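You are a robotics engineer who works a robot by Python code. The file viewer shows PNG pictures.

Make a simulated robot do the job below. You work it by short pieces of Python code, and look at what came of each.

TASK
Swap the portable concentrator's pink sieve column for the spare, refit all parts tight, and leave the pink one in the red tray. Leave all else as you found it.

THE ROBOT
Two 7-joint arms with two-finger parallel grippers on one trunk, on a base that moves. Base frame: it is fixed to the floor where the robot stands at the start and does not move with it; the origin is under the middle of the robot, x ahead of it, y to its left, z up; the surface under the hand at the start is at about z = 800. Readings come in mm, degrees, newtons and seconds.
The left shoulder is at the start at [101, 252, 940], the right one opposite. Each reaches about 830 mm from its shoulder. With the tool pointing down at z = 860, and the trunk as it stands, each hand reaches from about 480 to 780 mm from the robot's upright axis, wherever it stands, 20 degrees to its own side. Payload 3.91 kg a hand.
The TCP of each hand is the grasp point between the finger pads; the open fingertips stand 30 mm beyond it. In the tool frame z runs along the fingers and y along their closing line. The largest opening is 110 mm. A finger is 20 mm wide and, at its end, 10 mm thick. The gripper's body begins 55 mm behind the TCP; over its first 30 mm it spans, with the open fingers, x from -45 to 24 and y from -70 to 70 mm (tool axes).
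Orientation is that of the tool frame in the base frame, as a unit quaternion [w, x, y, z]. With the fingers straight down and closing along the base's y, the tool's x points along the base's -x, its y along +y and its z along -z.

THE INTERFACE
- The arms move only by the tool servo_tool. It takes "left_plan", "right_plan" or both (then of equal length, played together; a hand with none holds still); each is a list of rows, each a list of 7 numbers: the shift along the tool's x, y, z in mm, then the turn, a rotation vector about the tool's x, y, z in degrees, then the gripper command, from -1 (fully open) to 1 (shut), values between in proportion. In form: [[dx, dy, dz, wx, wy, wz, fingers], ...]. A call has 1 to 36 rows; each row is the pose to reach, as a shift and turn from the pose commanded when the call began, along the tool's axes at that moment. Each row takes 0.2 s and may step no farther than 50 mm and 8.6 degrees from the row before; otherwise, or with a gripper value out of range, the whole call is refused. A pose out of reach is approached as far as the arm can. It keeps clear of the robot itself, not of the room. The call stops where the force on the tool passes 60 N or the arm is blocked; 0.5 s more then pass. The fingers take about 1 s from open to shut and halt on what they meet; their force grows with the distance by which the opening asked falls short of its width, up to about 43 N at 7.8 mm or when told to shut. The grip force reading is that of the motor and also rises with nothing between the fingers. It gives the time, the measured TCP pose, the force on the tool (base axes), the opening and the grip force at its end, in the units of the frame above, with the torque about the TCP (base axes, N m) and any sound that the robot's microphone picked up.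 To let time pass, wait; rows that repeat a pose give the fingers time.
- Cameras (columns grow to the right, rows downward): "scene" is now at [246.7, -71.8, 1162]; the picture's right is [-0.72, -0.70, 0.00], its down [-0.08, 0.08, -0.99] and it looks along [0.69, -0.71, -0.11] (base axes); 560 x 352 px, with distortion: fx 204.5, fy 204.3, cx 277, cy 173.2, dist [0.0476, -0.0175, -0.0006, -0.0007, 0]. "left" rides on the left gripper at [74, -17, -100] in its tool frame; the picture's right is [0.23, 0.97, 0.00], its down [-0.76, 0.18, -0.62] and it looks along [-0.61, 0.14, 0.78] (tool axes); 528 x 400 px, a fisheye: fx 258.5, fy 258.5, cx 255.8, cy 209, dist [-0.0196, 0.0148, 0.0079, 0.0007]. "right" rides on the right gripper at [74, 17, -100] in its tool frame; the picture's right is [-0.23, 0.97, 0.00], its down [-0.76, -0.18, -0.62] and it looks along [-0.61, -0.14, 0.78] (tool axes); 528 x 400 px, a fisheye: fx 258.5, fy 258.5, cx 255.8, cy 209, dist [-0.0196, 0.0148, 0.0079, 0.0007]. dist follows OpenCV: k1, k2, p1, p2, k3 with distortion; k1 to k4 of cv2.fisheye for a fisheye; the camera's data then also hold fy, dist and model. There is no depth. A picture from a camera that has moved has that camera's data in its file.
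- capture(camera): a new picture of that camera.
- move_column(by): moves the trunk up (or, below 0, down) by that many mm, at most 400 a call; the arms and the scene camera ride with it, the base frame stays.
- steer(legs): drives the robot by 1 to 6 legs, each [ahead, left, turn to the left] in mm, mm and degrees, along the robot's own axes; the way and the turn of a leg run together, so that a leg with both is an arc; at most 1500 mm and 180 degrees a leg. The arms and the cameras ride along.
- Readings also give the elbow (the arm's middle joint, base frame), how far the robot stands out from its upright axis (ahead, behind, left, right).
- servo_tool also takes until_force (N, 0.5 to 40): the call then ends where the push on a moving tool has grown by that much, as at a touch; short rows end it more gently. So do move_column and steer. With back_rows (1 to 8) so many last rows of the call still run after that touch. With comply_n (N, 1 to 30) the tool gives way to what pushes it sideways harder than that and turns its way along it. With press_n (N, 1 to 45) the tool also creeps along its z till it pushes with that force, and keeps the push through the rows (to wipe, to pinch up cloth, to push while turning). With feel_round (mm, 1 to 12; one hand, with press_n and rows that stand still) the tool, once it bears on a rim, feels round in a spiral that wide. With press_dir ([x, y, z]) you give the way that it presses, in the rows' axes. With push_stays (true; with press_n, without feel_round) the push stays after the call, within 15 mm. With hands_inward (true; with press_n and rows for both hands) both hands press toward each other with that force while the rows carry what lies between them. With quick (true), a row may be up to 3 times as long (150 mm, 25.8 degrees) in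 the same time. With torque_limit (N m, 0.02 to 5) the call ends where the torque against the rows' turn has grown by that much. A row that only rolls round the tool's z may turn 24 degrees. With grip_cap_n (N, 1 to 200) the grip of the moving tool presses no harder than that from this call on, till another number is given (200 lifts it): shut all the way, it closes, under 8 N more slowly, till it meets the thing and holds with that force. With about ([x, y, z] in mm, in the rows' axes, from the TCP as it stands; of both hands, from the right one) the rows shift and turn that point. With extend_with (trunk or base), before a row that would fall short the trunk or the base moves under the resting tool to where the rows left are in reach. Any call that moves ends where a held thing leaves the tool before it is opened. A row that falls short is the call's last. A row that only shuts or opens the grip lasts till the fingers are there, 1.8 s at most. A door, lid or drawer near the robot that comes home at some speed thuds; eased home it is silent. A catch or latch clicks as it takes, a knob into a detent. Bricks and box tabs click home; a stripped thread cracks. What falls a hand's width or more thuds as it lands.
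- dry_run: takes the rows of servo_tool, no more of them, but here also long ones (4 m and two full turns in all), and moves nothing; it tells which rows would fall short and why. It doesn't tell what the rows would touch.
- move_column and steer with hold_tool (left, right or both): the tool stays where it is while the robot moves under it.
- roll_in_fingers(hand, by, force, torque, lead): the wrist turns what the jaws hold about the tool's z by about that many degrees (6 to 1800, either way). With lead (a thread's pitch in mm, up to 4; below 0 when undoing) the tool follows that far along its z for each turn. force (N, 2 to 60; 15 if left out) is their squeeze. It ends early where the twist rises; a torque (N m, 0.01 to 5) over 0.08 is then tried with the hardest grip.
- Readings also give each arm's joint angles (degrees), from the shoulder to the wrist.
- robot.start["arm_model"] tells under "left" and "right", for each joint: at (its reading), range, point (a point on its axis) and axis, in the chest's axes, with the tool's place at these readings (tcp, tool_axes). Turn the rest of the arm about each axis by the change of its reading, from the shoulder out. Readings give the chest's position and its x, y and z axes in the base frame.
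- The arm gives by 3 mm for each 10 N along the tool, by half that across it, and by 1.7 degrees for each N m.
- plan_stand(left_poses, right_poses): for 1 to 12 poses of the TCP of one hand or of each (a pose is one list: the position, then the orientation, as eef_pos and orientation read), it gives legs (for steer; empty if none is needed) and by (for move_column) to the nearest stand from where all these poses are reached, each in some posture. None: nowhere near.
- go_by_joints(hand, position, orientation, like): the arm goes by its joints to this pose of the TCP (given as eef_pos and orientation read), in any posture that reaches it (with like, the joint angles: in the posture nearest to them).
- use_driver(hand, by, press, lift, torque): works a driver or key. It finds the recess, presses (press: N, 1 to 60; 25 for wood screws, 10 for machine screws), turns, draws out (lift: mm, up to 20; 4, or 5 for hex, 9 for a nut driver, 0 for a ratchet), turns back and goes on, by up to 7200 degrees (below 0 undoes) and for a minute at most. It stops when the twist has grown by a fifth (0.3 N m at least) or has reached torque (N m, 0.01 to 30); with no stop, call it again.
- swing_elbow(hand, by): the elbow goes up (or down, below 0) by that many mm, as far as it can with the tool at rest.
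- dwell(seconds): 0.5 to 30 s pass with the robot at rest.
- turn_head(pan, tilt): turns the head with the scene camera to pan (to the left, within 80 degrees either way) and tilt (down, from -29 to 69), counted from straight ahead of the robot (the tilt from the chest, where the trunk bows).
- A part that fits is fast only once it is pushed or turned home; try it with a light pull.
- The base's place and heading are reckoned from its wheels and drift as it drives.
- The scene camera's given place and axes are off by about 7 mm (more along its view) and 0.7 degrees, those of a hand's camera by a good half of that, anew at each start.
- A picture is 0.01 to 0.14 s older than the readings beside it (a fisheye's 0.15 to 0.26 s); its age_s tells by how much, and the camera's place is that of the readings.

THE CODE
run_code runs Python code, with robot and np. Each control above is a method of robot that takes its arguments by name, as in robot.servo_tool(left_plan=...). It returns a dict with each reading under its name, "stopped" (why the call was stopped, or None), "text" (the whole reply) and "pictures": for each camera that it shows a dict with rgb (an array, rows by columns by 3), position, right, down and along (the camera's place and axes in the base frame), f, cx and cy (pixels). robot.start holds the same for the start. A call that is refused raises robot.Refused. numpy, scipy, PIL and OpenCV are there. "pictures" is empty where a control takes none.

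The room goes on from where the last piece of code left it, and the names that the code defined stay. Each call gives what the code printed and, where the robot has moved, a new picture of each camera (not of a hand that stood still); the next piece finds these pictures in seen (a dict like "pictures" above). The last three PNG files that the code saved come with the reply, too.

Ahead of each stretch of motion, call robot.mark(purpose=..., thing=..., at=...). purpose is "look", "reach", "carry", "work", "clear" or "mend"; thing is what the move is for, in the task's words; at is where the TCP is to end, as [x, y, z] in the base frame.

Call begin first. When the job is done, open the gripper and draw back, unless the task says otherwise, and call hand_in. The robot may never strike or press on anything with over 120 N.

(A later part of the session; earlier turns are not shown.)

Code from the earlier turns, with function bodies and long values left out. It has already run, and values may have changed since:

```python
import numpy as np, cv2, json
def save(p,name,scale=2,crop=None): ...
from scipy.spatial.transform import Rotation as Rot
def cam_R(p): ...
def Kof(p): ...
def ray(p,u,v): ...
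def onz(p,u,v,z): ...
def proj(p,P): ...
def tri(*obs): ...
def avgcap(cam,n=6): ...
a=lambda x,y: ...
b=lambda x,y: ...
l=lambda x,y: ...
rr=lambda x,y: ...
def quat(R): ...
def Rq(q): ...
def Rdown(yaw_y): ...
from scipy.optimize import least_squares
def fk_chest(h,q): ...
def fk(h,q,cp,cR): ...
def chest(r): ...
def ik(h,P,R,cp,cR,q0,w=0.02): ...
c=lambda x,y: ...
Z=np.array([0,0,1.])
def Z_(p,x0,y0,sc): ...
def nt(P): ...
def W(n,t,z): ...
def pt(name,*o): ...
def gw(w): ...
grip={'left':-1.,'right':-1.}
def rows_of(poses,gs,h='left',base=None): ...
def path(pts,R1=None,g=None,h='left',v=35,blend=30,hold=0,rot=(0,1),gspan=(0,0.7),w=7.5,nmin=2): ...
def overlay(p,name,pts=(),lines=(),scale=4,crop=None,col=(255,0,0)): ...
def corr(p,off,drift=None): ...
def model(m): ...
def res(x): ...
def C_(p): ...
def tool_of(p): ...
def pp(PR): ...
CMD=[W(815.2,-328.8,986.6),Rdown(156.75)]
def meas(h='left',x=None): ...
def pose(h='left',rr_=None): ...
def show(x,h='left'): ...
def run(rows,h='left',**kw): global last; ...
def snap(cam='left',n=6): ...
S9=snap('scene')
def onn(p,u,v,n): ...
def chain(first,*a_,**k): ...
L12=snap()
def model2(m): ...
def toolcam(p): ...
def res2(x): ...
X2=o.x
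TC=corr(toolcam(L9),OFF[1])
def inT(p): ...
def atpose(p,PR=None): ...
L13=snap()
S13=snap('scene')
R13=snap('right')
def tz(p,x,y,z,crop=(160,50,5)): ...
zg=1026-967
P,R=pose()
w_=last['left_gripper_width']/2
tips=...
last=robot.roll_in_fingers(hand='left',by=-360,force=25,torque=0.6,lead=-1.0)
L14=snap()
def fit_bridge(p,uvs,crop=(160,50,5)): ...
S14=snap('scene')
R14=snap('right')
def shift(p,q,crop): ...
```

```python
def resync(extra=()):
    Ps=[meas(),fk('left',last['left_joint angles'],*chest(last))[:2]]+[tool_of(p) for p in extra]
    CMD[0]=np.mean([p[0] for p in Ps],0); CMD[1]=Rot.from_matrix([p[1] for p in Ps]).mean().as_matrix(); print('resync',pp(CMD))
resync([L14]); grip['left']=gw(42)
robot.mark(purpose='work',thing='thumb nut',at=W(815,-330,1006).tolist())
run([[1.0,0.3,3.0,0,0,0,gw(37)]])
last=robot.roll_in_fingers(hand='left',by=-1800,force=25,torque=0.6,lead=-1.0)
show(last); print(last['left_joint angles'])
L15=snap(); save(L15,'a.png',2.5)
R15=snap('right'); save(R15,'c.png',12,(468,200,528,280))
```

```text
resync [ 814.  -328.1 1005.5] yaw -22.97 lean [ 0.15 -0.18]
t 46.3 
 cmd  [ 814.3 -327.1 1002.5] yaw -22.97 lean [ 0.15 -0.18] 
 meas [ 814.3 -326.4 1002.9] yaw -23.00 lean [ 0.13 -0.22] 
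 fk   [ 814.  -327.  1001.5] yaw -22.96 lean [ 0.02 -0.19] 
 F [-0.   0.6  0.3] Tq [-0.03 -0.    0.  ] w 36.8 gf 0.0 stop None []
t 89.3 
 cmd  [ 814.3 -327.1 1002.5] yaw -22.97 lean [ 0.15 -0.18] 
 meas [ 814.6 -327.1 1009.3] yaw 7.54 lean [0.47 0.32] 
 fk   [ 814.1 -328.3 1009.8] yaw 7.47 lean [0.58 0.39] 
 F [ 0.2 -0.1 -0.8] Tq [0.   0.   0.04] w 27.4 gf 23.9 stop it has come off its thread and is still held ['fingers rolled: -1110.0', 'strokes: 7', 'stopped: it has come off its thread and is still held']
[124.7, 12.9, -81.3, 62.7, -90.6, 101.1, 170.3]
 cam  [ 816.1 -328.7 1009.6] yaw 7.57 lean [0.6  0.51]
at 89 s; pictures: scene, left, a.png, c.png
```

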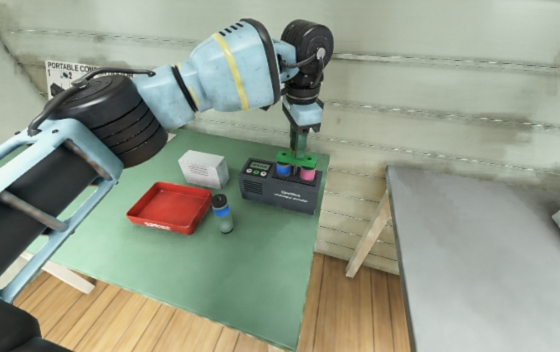

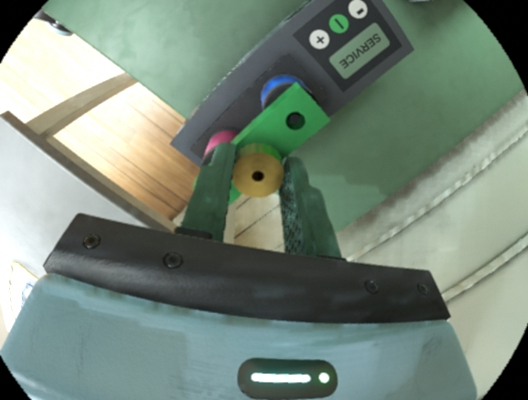

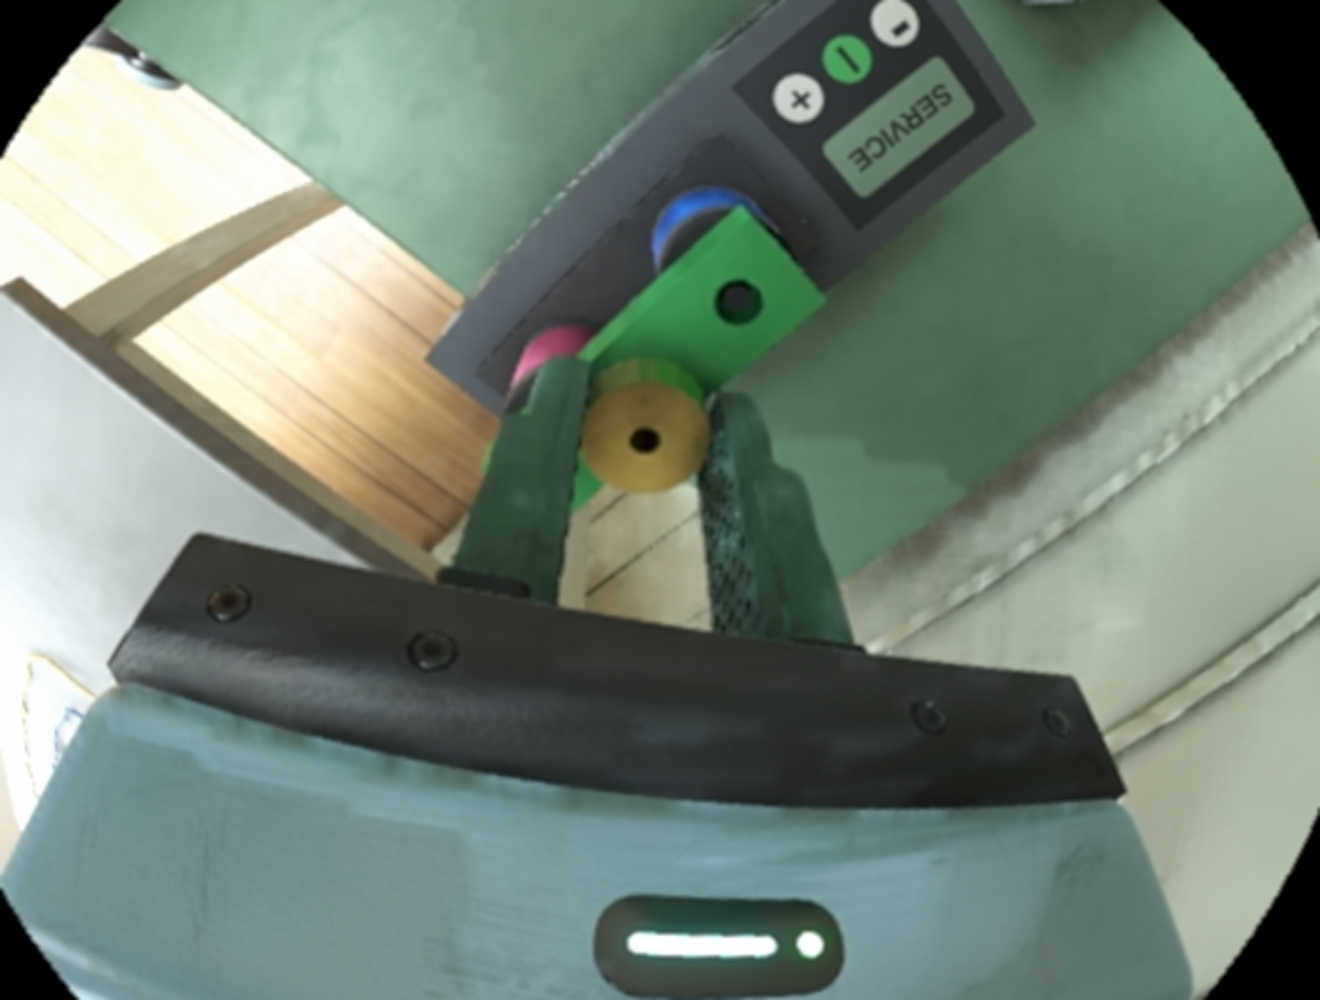

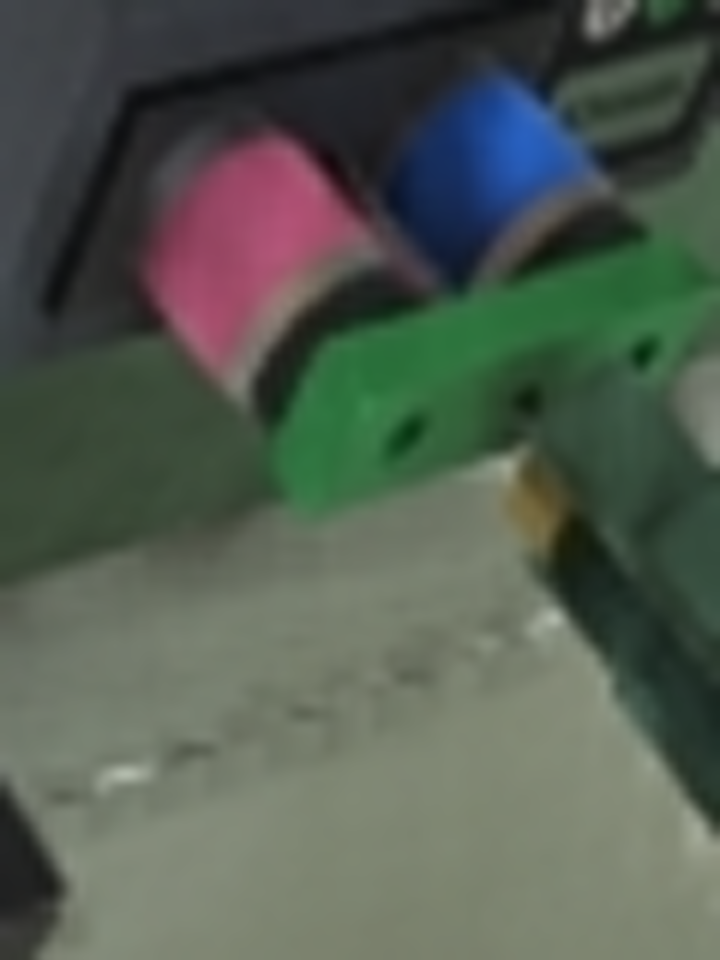

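```python
resync([L15]); grip['left']=1.
nut_off=pose()
for z in (17,18.7,20): print(z,tz(L15,645,440,z,(0,0,2.5)))
RN=Rdown(246.75)
robot.mark(purpose='carry',thing='thumb nut',at=W(600,-325,837).tolist())
P0=pose()[0]
rows=path([P0+Z*48,W(690,-325,1040),W(600,-325,930),W(600,-325,848)],RN,blend=[22,60,40],rot=(0.1,0.92),v=32)
print(len(rows),robot.dry_run(left_plan=rows)['text'])
run(rows,grip_cap_n=25)
L16=snap(); save(L16,'a.png',5,(160,50,370,250))
S16=snap('scene'); R16=snap('right'); save(R16,'c.png',12,(468,200,528,280))
```

```text
resync [ 814.9 -328.  1009.5] yaw 7.53 lean [0.55 0.41]
17 [ 0.54 -0.27 17.  ]
18.7 [-0.48 -0.03 18.7 ]
20 [-1.26  0.15 20.  ]
22 every row is in reach
t 94.1 
 cmd  [ 600. -325.  848.] yaw -113.25 lean [-0.  0.] 
 meas [ 599.9 -324.1  847.8] yaw -113.43 lean [-0.02  0.11] 
 fk   [ 600.  -324.3  847.9] yaw -113.35 lean [-0.05  0.1 ] 
 F [-0.1 -0.3  0.1] Tq [-0.02 -0.03  0.  ] w 27.4 gf 24.3 stop None []
 cam  [ 600.1 -325.1  847.9] yaw -113.35 lean [-0.05  0.01]
at 94 s; pictures: scene, left, a.png, c.png
```

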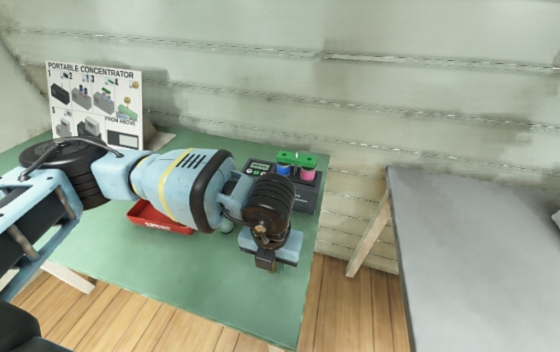

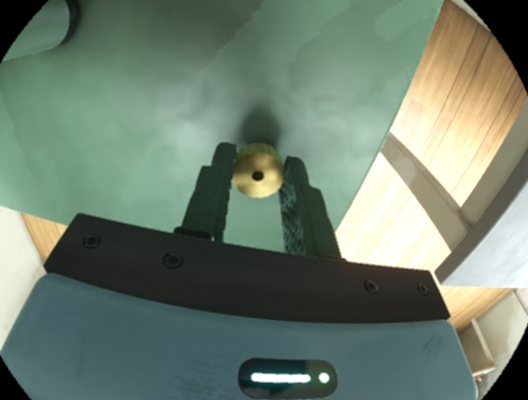

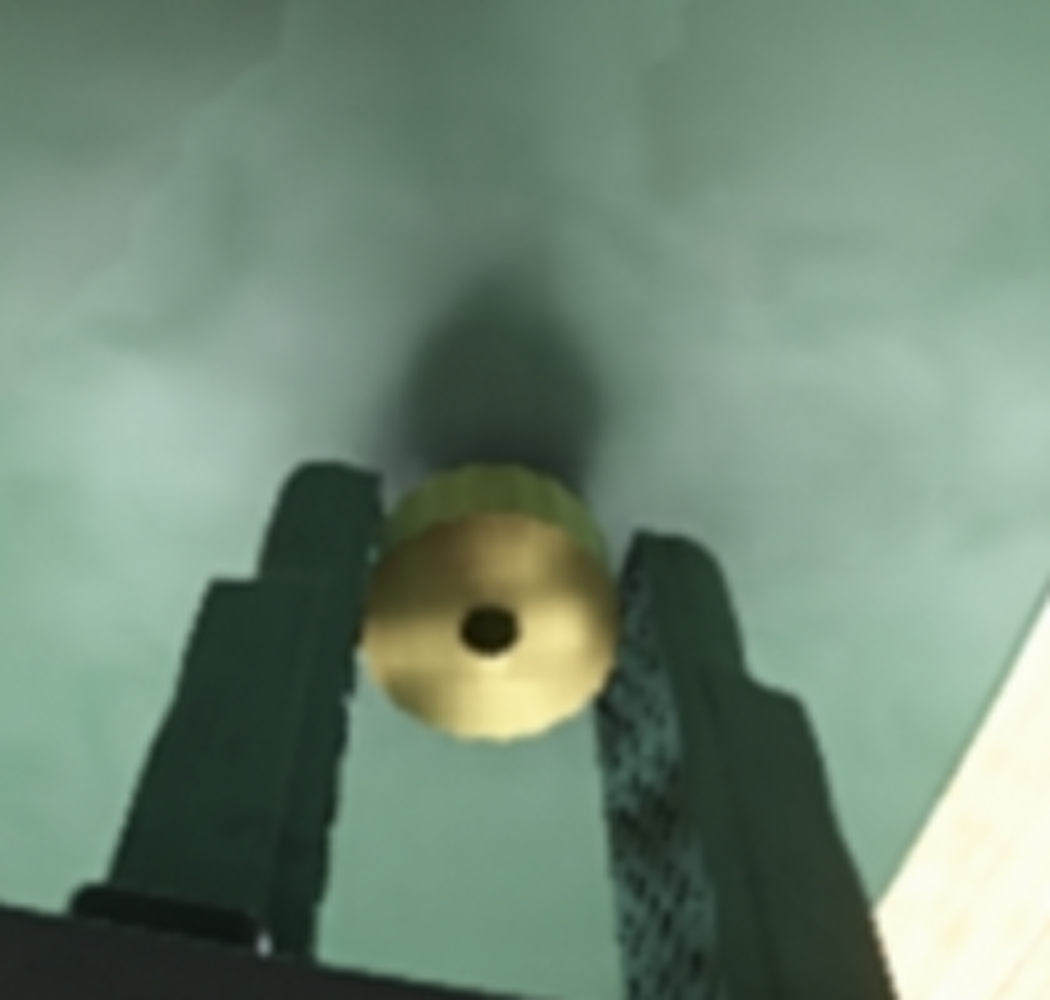

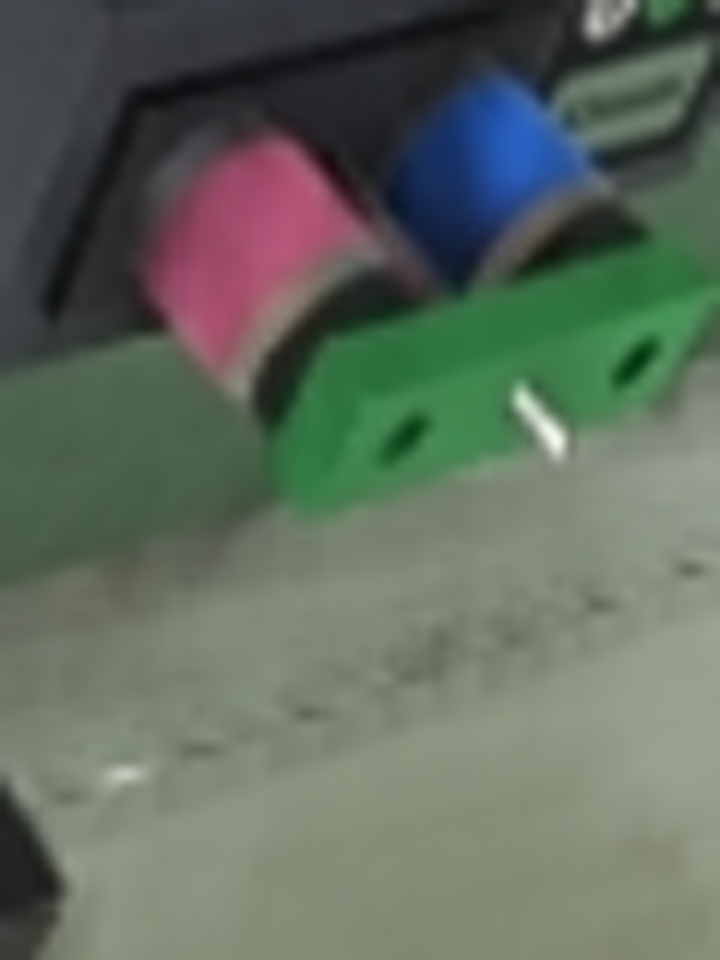

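```python
def zsync(pics=()):
    zs=[meas()[0][2],fk('left',last['left_joint angles'],*chest(last))[0][2]]+[tool_of(p)[0][2] for p in pics]
    CMD[0]=CMD[0]+CMD[1][:,2]*(np.mean(zs)-CMD[0][2])/CMD[1][2,2]; print('zsync',pp(CMD))
run([[0,0,d,0,0,0,1] for d in (3,6,8,9.5,11,12.5,14,15.5,17,18.5)],until_force=3)
L17=snap(); zsync([L17]); nut_park=pose()
save(S16,'b.png',9,(40,55,155,155))
Rz=Rot.from_euler('z',X2[2],degrees=True).as_matrix()
def B(x,y,z): return W(*(Rz@[x,y,z]+[X2[0],X2[1],0]))
rect=lambda z,a_=13.8,b_=47.3:np.array([B(x,y,z) for x,y in((a_,b_),(a_,-b_),(-a_,-b_),(-a_,0),(-a_,b_),(a_,b_))])
circ=lambda c_,r_:np.array([c_+r_*np.array([np.cos(t),np.sin(t),0]) for t in np.linspace(0,2*np.pi,50)])
overlay(C_(R16),'c.png',lines=[rect(967),rect(955),circ(B(0,-31.6,942),18),np.array([B(0,0,967),B(0,0,980)])],scale=12,crop=(468,200,528,280))
overlay(C_(S9),'a.png',lines=[rect(967),rect(955),circ(B(0,-31.6,942),18)],scale=12,crop=(265,130,335,195))
```

```text
!! stopped: CMD needs a resync
t 96.4 
 cmd  [ 600.  -325.   829.5] yaw -113.25 lean [-0.  0.] 
 meas [ 599.2 -324.2  833.9] yaw -113.32 lean [-0.13  0.09] 
 fk   [ 599.7 -323.5  833.9] yaw -113.30 lean [-0.01  0.19] 
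 F [ 0.   0.2 -0.4] Tq [ 0.02  0.04 -0.01] w 27.4 gf 23.6 stop stopped in row 9 (left hand): the force on the tool changed by as much as was asked; the commanded pose now lies on the row's line, as far along as the tool got ["stopped in row 9 (left hand): the force on the tool changed by as much as was asked; the commanded pose now lies on the row's line, as far along as the tool got"]
 cam  [ 598.8 -324.7  835.1] yaw -113.22 lean [-0.13  0.01]
zsync [ 600.  -325.   834.3] yaw -113.25 lean [-0.  0.]
at 96 s; pictures: scene, left, b.png, c.png, a.png
```

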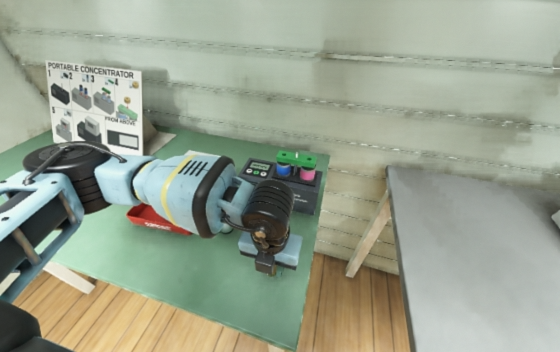

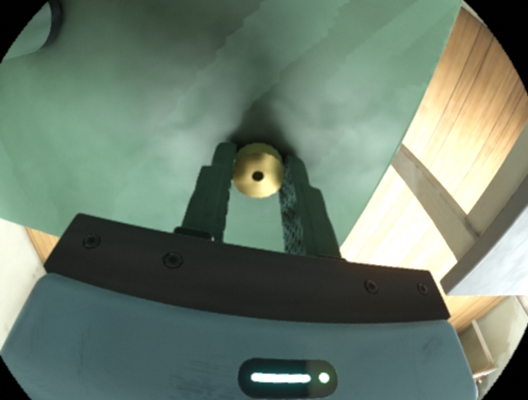

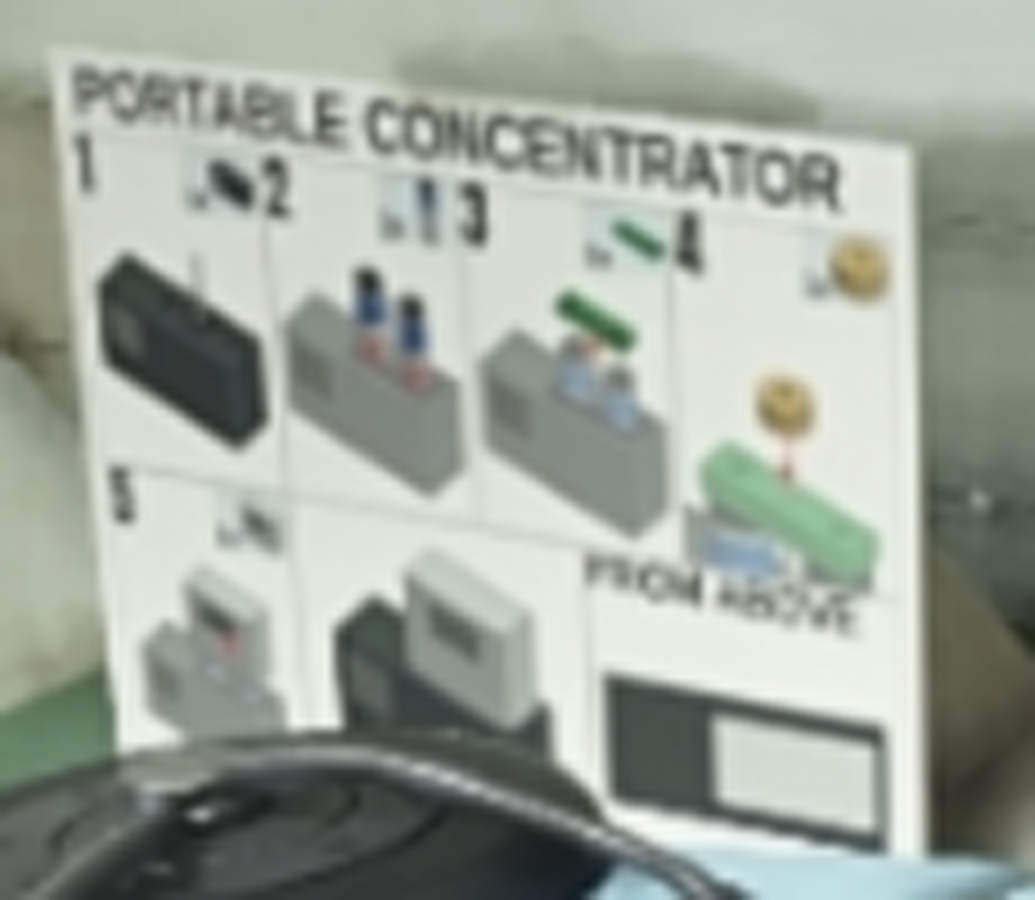

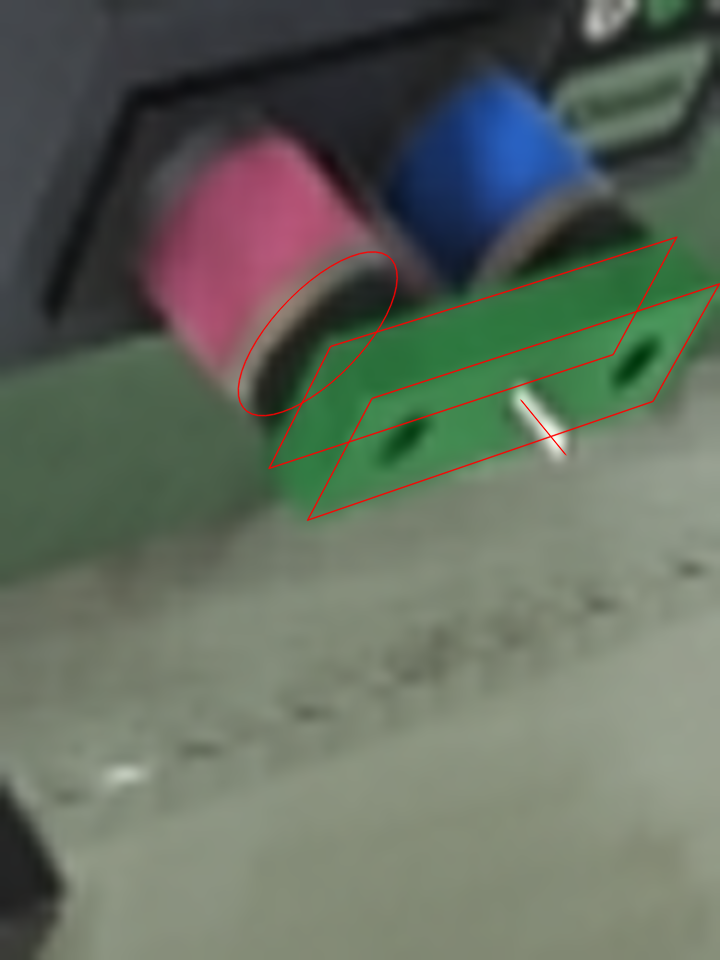

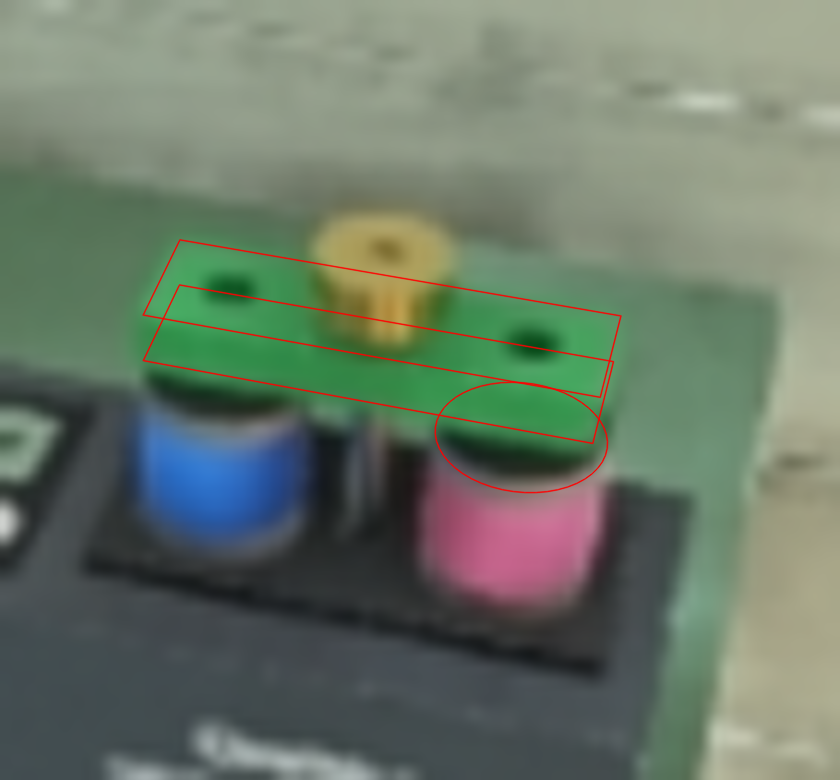

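```python
robot.mark(purpose='clear',thing='thumb nut',at=W(600,-325,880).tolist())
run([[0,0,0,0,0,0,gw(44)]])
L18=snap()
RG=Rdown(156.15)
robot.mark(purpose='reach',thing='green bridge over the columns',at=W(815,-329.3,984.5).tolist())
rows=path([W(600,-325,920),W(720,-328,1040),W(815,-329.3,1040),W(815,-329.3,984.5)],RG,blend=[45,50,28],rot=(0.08,0.8),v=32,hold=1)
print(len(rows),robot.dry_run(left_plan=rows)['text'])
run(rows)
L19=snap(); save(L19,'a.png',5,(160,50,370,250))
```

```text
t 97.0 
 cmd  [ 600.  -325.   834.3] yaw -113.25 lean [-0.  0.] 
 meas [ 599.2 -324.3  833.9] yaw -113.32 lean [-0.02  0.11] 
 fk   [ 599.1 -323.6  834. ] yaw -113.40 lean [-0.02  0.17] 
 F [0.3 0.  0.2] Tq [-0.03  0.02 -0.02] w 44.0 gf 0.0 stop None []
 cam  [ 598.8 -324.7  835.1] yaw -113.22 lean [-0.12  0.01]
20 every row is in reach
t 101.3 
 cmd  [ 815.  -329.3  984.5] yaw 156.15 lean [0. 0.] 
 meas [ 812.8 -328.6  982.7] yaw 156.33 lean [0.1  0.35] 
 fk   [ 813.5 -329.3  984.2] yaw 156.39 lean [0.14 0.26] 
 F [ 0.4 -0.4  0.2] Tq [ 0.02 -0.01 -0.04] w 44.0 gf 0.0 stop None []
 cam  [ 813.3 -329.1  984. ] yaw 156.45 lean [-0.01  0.23]
at 101 s; pictures: scene, left, a.png
```

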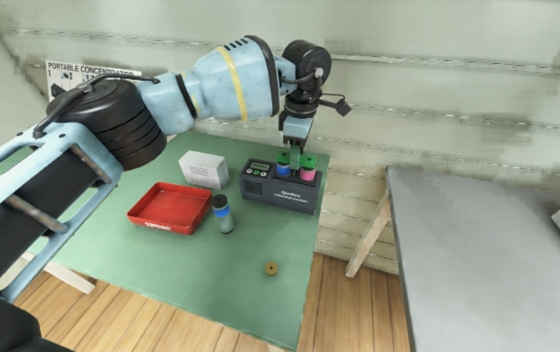

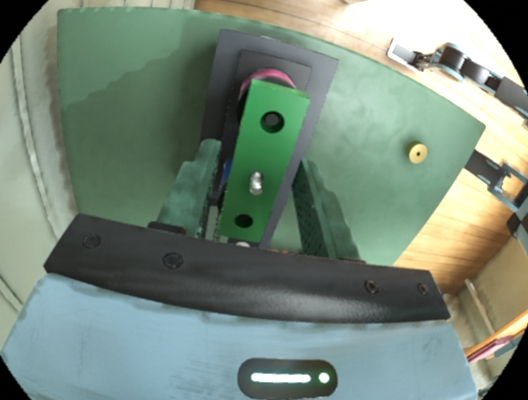

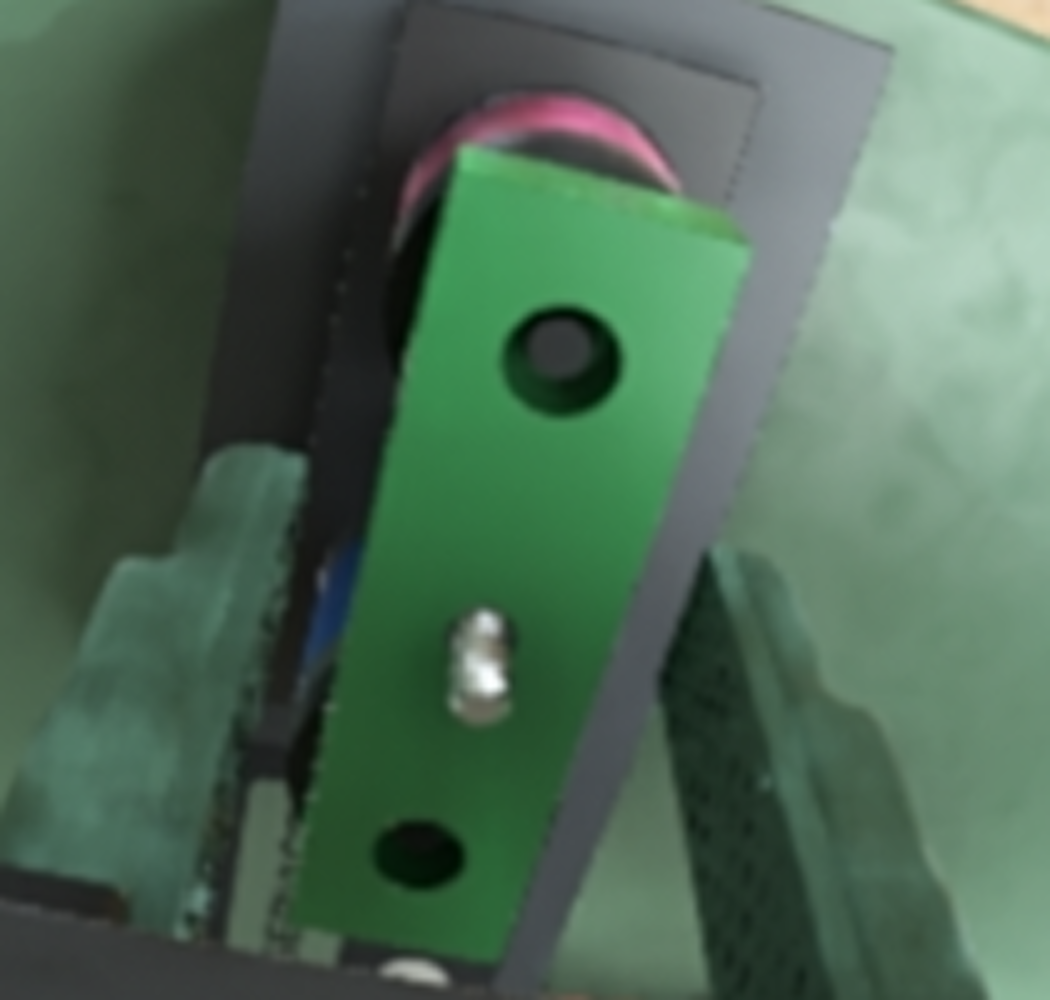

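```python
fb,e=fit_bridge(L19,((562,360),(419,854),(456,160),(751,247),(501,963),(290,922))); print(fb,e)
assert abs(fb[1])<2.5 and abs(fb[3])<1.5
robot.mark(purpose='reach',thing='green bridge over the columns',at=W(815,-329.3,984.5).tolist())
run([[0,float(fb[1]),0,0,0,float(fb[3])*0.7,gw(35)],[0,float(fb[1]),0,0,0,float(fb[3])*0.7,1],[0,float(fb[1]),0,0,0,float(fb[3])*0.7,1]],grip_cap_n=200)
bridge_home=pose(); L20=snap(); save(L20,'a.png',5,(160,50,370,250))
robot.mark(purpose='work',thing='green bridge over the columns',at=W(815,-329.3,1020).tolist())
run([[0,0,-d,0,0,0,1] for d in (1.5,4,8,12,16)],until_force=25)
L21=snap(); save(L21,'b.png',5,(160,50,370,250))
R21=snap('right'); save(R21,'c.png',12,(468,200,528,280))
```

```text
[ 0.93 -1.27 15.29  0.42] 1.1734801348530652
t 102.4 
 cmd  [ 816.3 -329.3  984.5] yaw 155.86 lean [0. 0.] 
 meas [ 815.5 -329.6  983.4] yaw 155.92 lean [0.04 0.25] 
 fk   [ 814.4 -329.5  983.2] yaw 155.89 lean [0.08 0.17] 
 F [ 0.3  0.  -0.1] Tq [-0.01 -0.01  0.02] w 27.1 gf 42.8 stop None []
 cam  [ 815.2 -328.4  982.5] yaw 155.97 lean [0.05 0.29]
t 103.8 
 cmd  [ 816.3 -329.3 1000.5] yaw 155.86 lean [0. 0.] 
 meas [ 816.8 -328.  1000. ] yaw 155.92 lean [0.04 0.25] 
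 fk   [ 815.5 -328.4 1000.7] yaw 155.94 lean [0.14 0.19] 
 F [-0.5  0.1  0.6] Tq [ 0.01 -0.01 -0.01] w 27.1 gf 43.3 stop None []
 cam  [ 814.9 -327.4  999.9] yaw 156.03 lean [0.06 0.28]
at 104 s; pictures: scene, left, a.png, b.png, c.png
```

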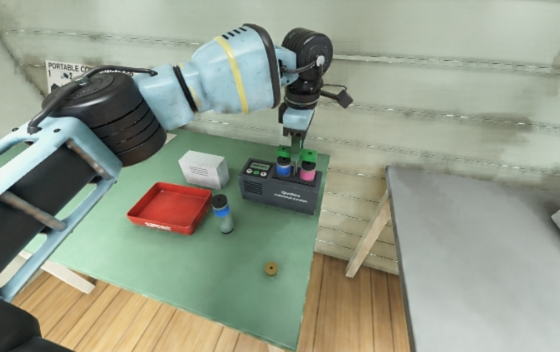

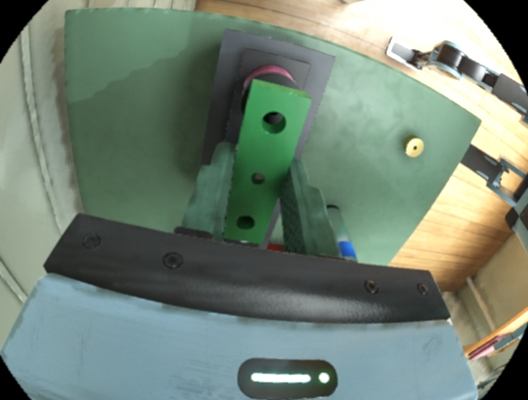

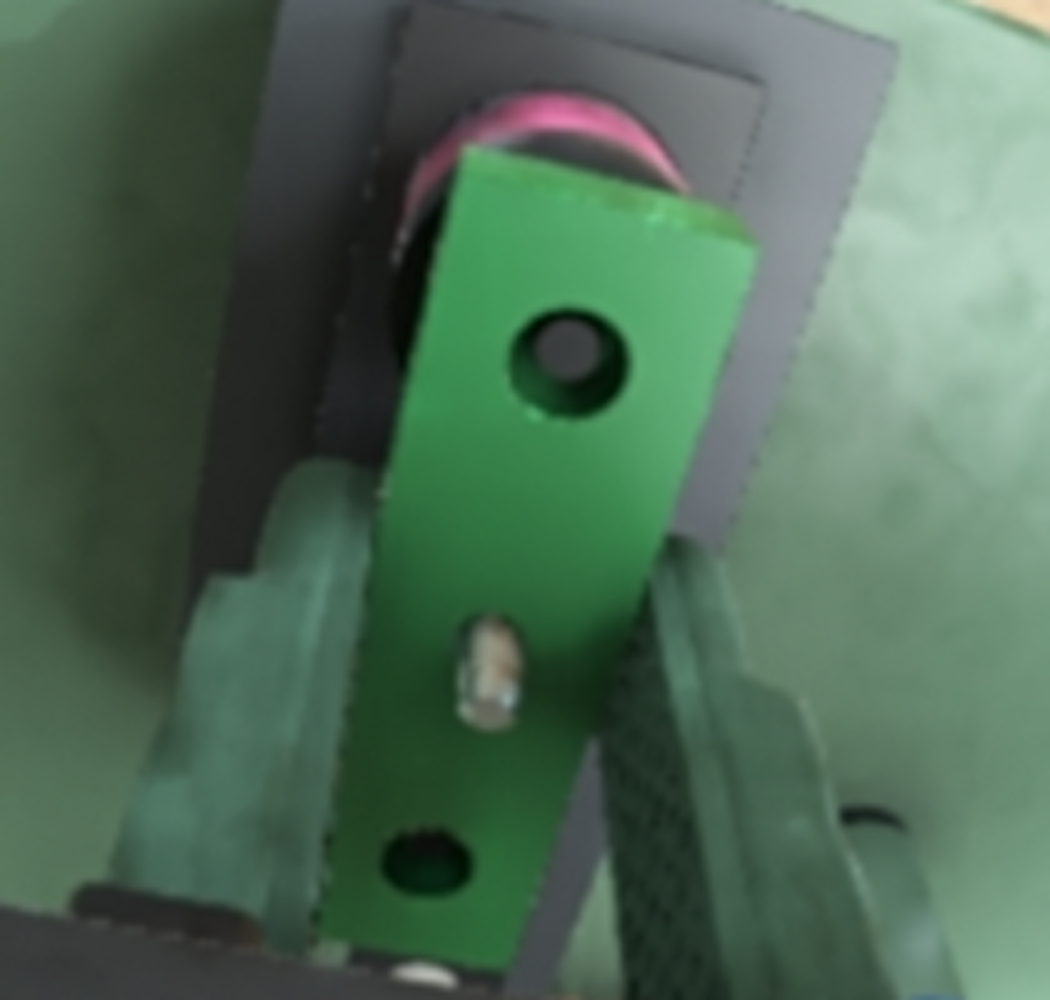

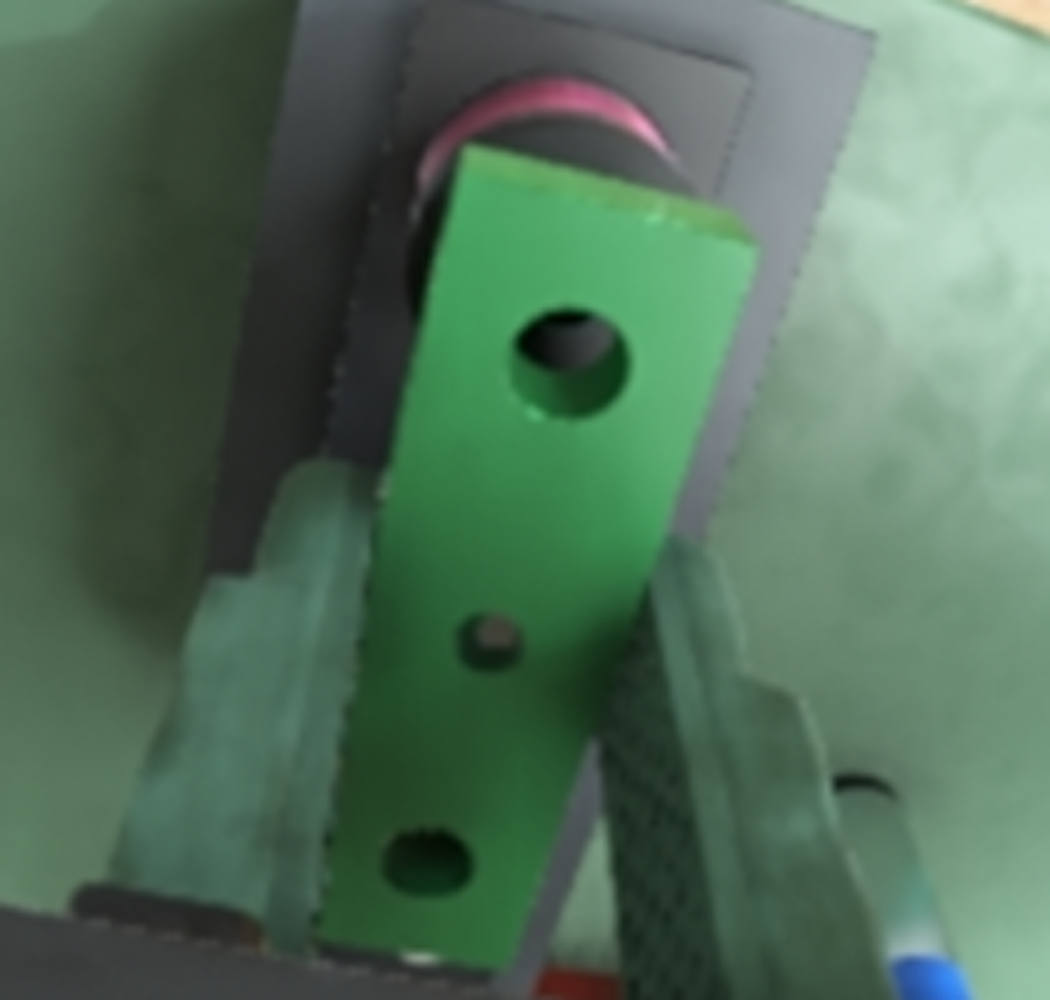

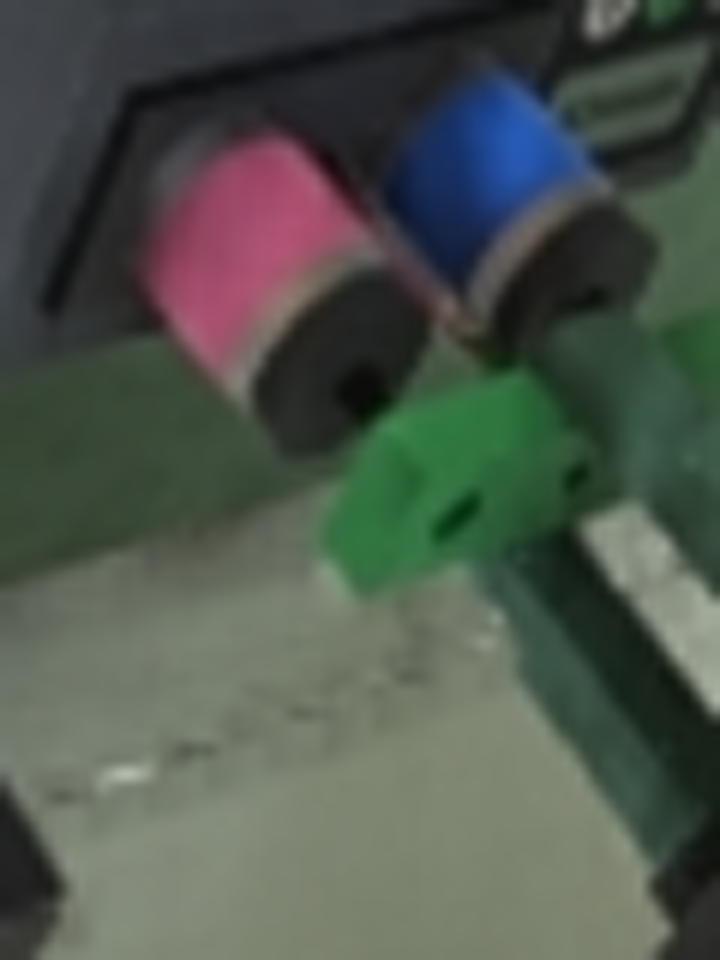

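```python
robot.mark(purpose='carry',thing='green bridge over the columns',at=W(675,-329,833).tolist())
P0=pose()[0]
rows=path([P0+Z*42,W(675,-329,1035),W(675,-329,842)],blend=[22,60],v=32)
print(len(rows),robot.dry_run(left_plan=rows)['text'])
run(rows)
run([[0,0,d,0,0,0,1] for d in (2.5,5,6.5,8,9.5,11,12.5,14)],until_force=3)
L22=snap(); zsync([L22]); bridge_park=pose(); print(nt(last['left_elbow']))
save(L22,'a.png',5,(160,50,370,250))
R22=snap('right'); S22=snap('scene'); save(R22,'c.png',12,(468,200,528,280))
```

```text
13 every row is in reach
t 106.8 
 cmd  [ 675. -329.  842.] yaw 155.86 lean [0. 0.] 
 meas [ 673.  -328.2  838.8] yaw 155.92 lean [0.1  0.35] 
 fk   [ 673.6 -328.4  840. ] yaw 155.89 lean [0.14 0.2 ] 
 F [-0.5  0.5 -0.7] Tq [-0.01  0.02  0.  ] w 27.1 gf 43.7 stop None []
!! stopped: CMD needs a resync
t 109.1 
 cmd  [ 675. -329.  828.] yaw 155.86 lean [0. 0.] 
 meas [ 674.  -329.2  830.9] yaw 155.92 lean [0.04 0.25] 
 fk   [ 674.6 -328.2  830.7] yaw 155.94 lean [0.1  0.21] 
 F [-0.1 -0.   0.4] Tq [-0.01 -0.   -0.01] w 27.1 gf 43.1 stop stopped in row 8 (left hand): the force on the tool changed by as much as was asked; the commanded pose now lies on the row's line, as far along as the tool got ["stopped in row 8 (left hand): the force on the tool changed by as much as was asked; the commanded pose now lies on the row's line, as far along as the tool got"]
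 cam  [ 674.5 -328.5  830.3] yaw 156.01 lean [0.12 0.2 ]
zsync [ 675.  -329.   830.7] yaw 155.86 lean [0. 0.]
[ 573.3  -38.8 1059.6]
at 109 s; pictures: scene, left, a.png, c.png
```

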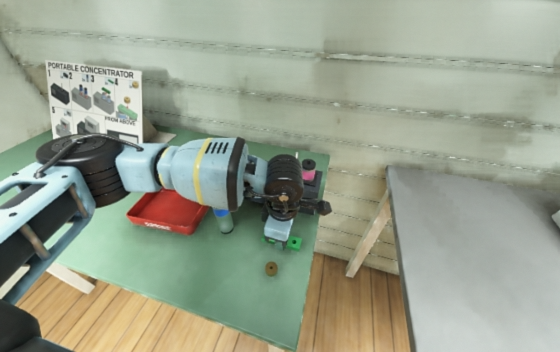

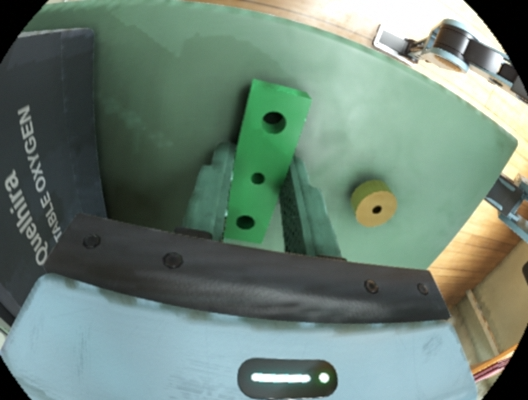

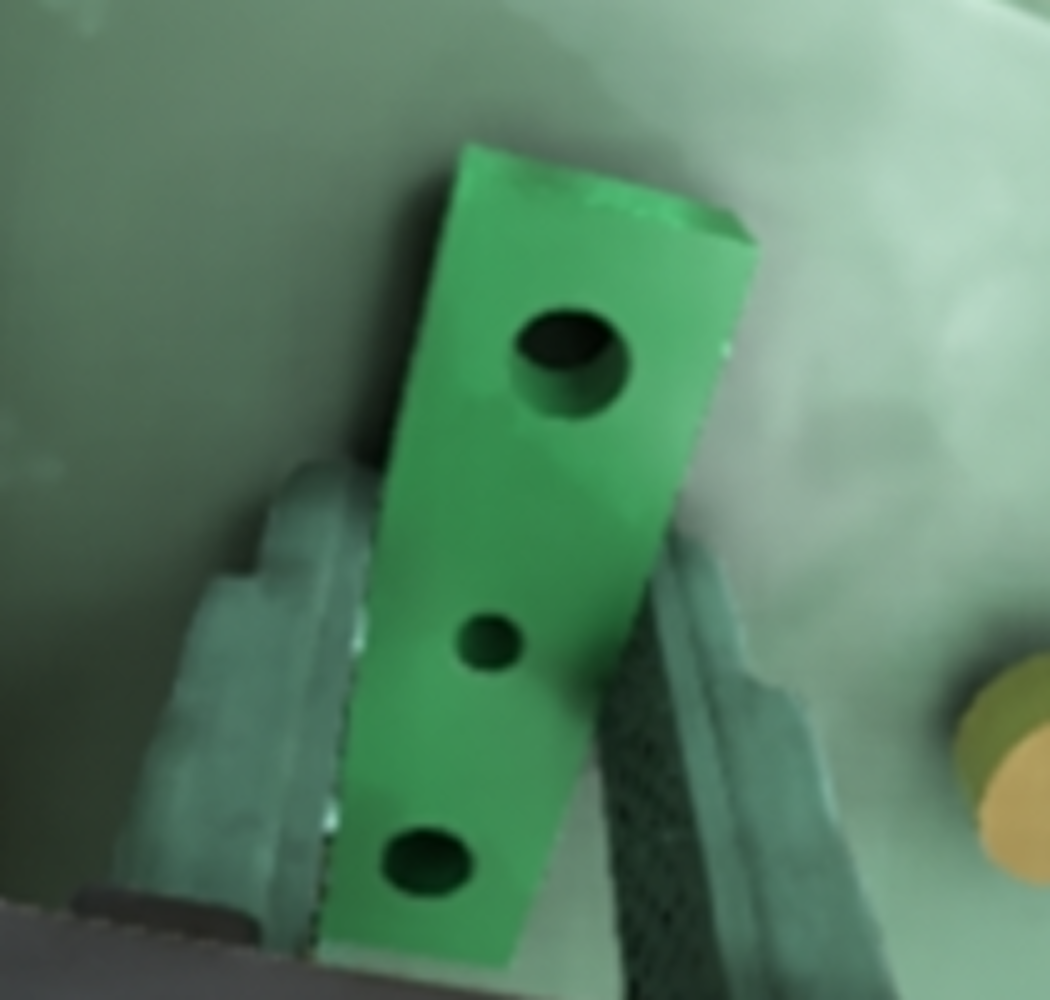

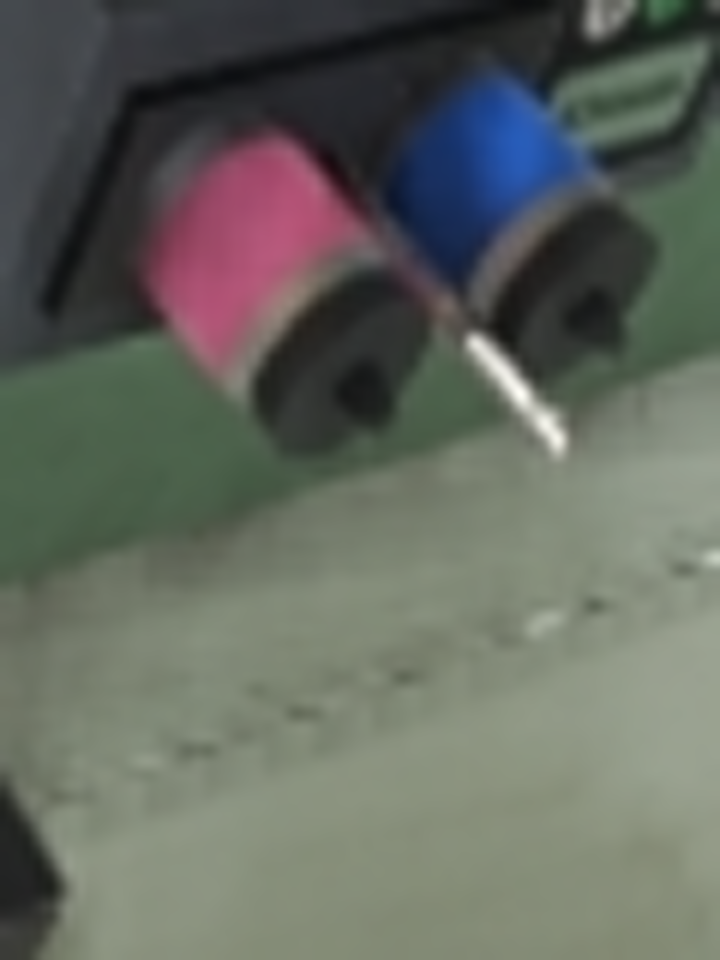

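```python
resync([L22]); bridge_park=pose()
robot.mark(purpose='clear',thing='green bridge over the columns',at=W(675,-329,880).tolist())
run([[0,0,0,0,0,0,gw(44)]])
L23=snap(); save(L23,'b.png',5,(160,50,370,250))
RG=Rdown(156.0)
robot.mark(purpose='reach',thing='pink sieve column',at=W(814.4,-361,950).tolist())
rows=path([W(674.4,-328.6,1020),W(814.4,-361,1025),W(814.4,-361,950)],RG,g=gw(56),gspan=(0.2,0.7),blend=[70,28],v=32,hold=1)
print(len(rows),robot.dry_run(left_plan=rows)['text'])
run(rows)
L24=snap(); save(L24,'a.png',5,(160,50,370,250))
```

```text
resync [ 674.3 -328.6  830.7] yaw 155.96 lean [0.09 0.22]
t 109.7 
 cmd  [ 674.3 -328.6  830.7] yaw 155.96 lean [0.09 0.22] 
 meas [ 674.  -329.1  830.9] yaw 155.92 lean [0.04 0.25] 
 fk   [ 674.6 -328.1  830.7] yaw 155.94 lean [0.1  0.22] 
 F [-0.3 -0.   0.2] Tq [ 0.02 -0.02  0.01] w 44.2 gf 0.1 stop None []
 cam  [ 674.4 -328.6  830.4] yaw 156.01 lean [0.11 0.2 ]
15 every row is in reach
t 112.8 
 cmd  [ 814.4 -361.   950. ] yaw 156.00 lean [-0.  0.] 
 meas [ 815.9 -363.   949.2] yaw 155.92 lean [-0.09  0.06] 
 fk   [ 815.  -361.1  949.1] yaw 155.98 lean [-0.14  0.03] 
 F [ 0.4 -0.1 -0.3] Tq [-0.04  0.02 -0.06] w 55.4 gf 0.1 stop None []
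 cam  [ 815.5 -362.8  949.2] yaw 155.95 lean [-0.25 -0.06]
at 113 s; pictures: scene, left, b.png, a.png
```

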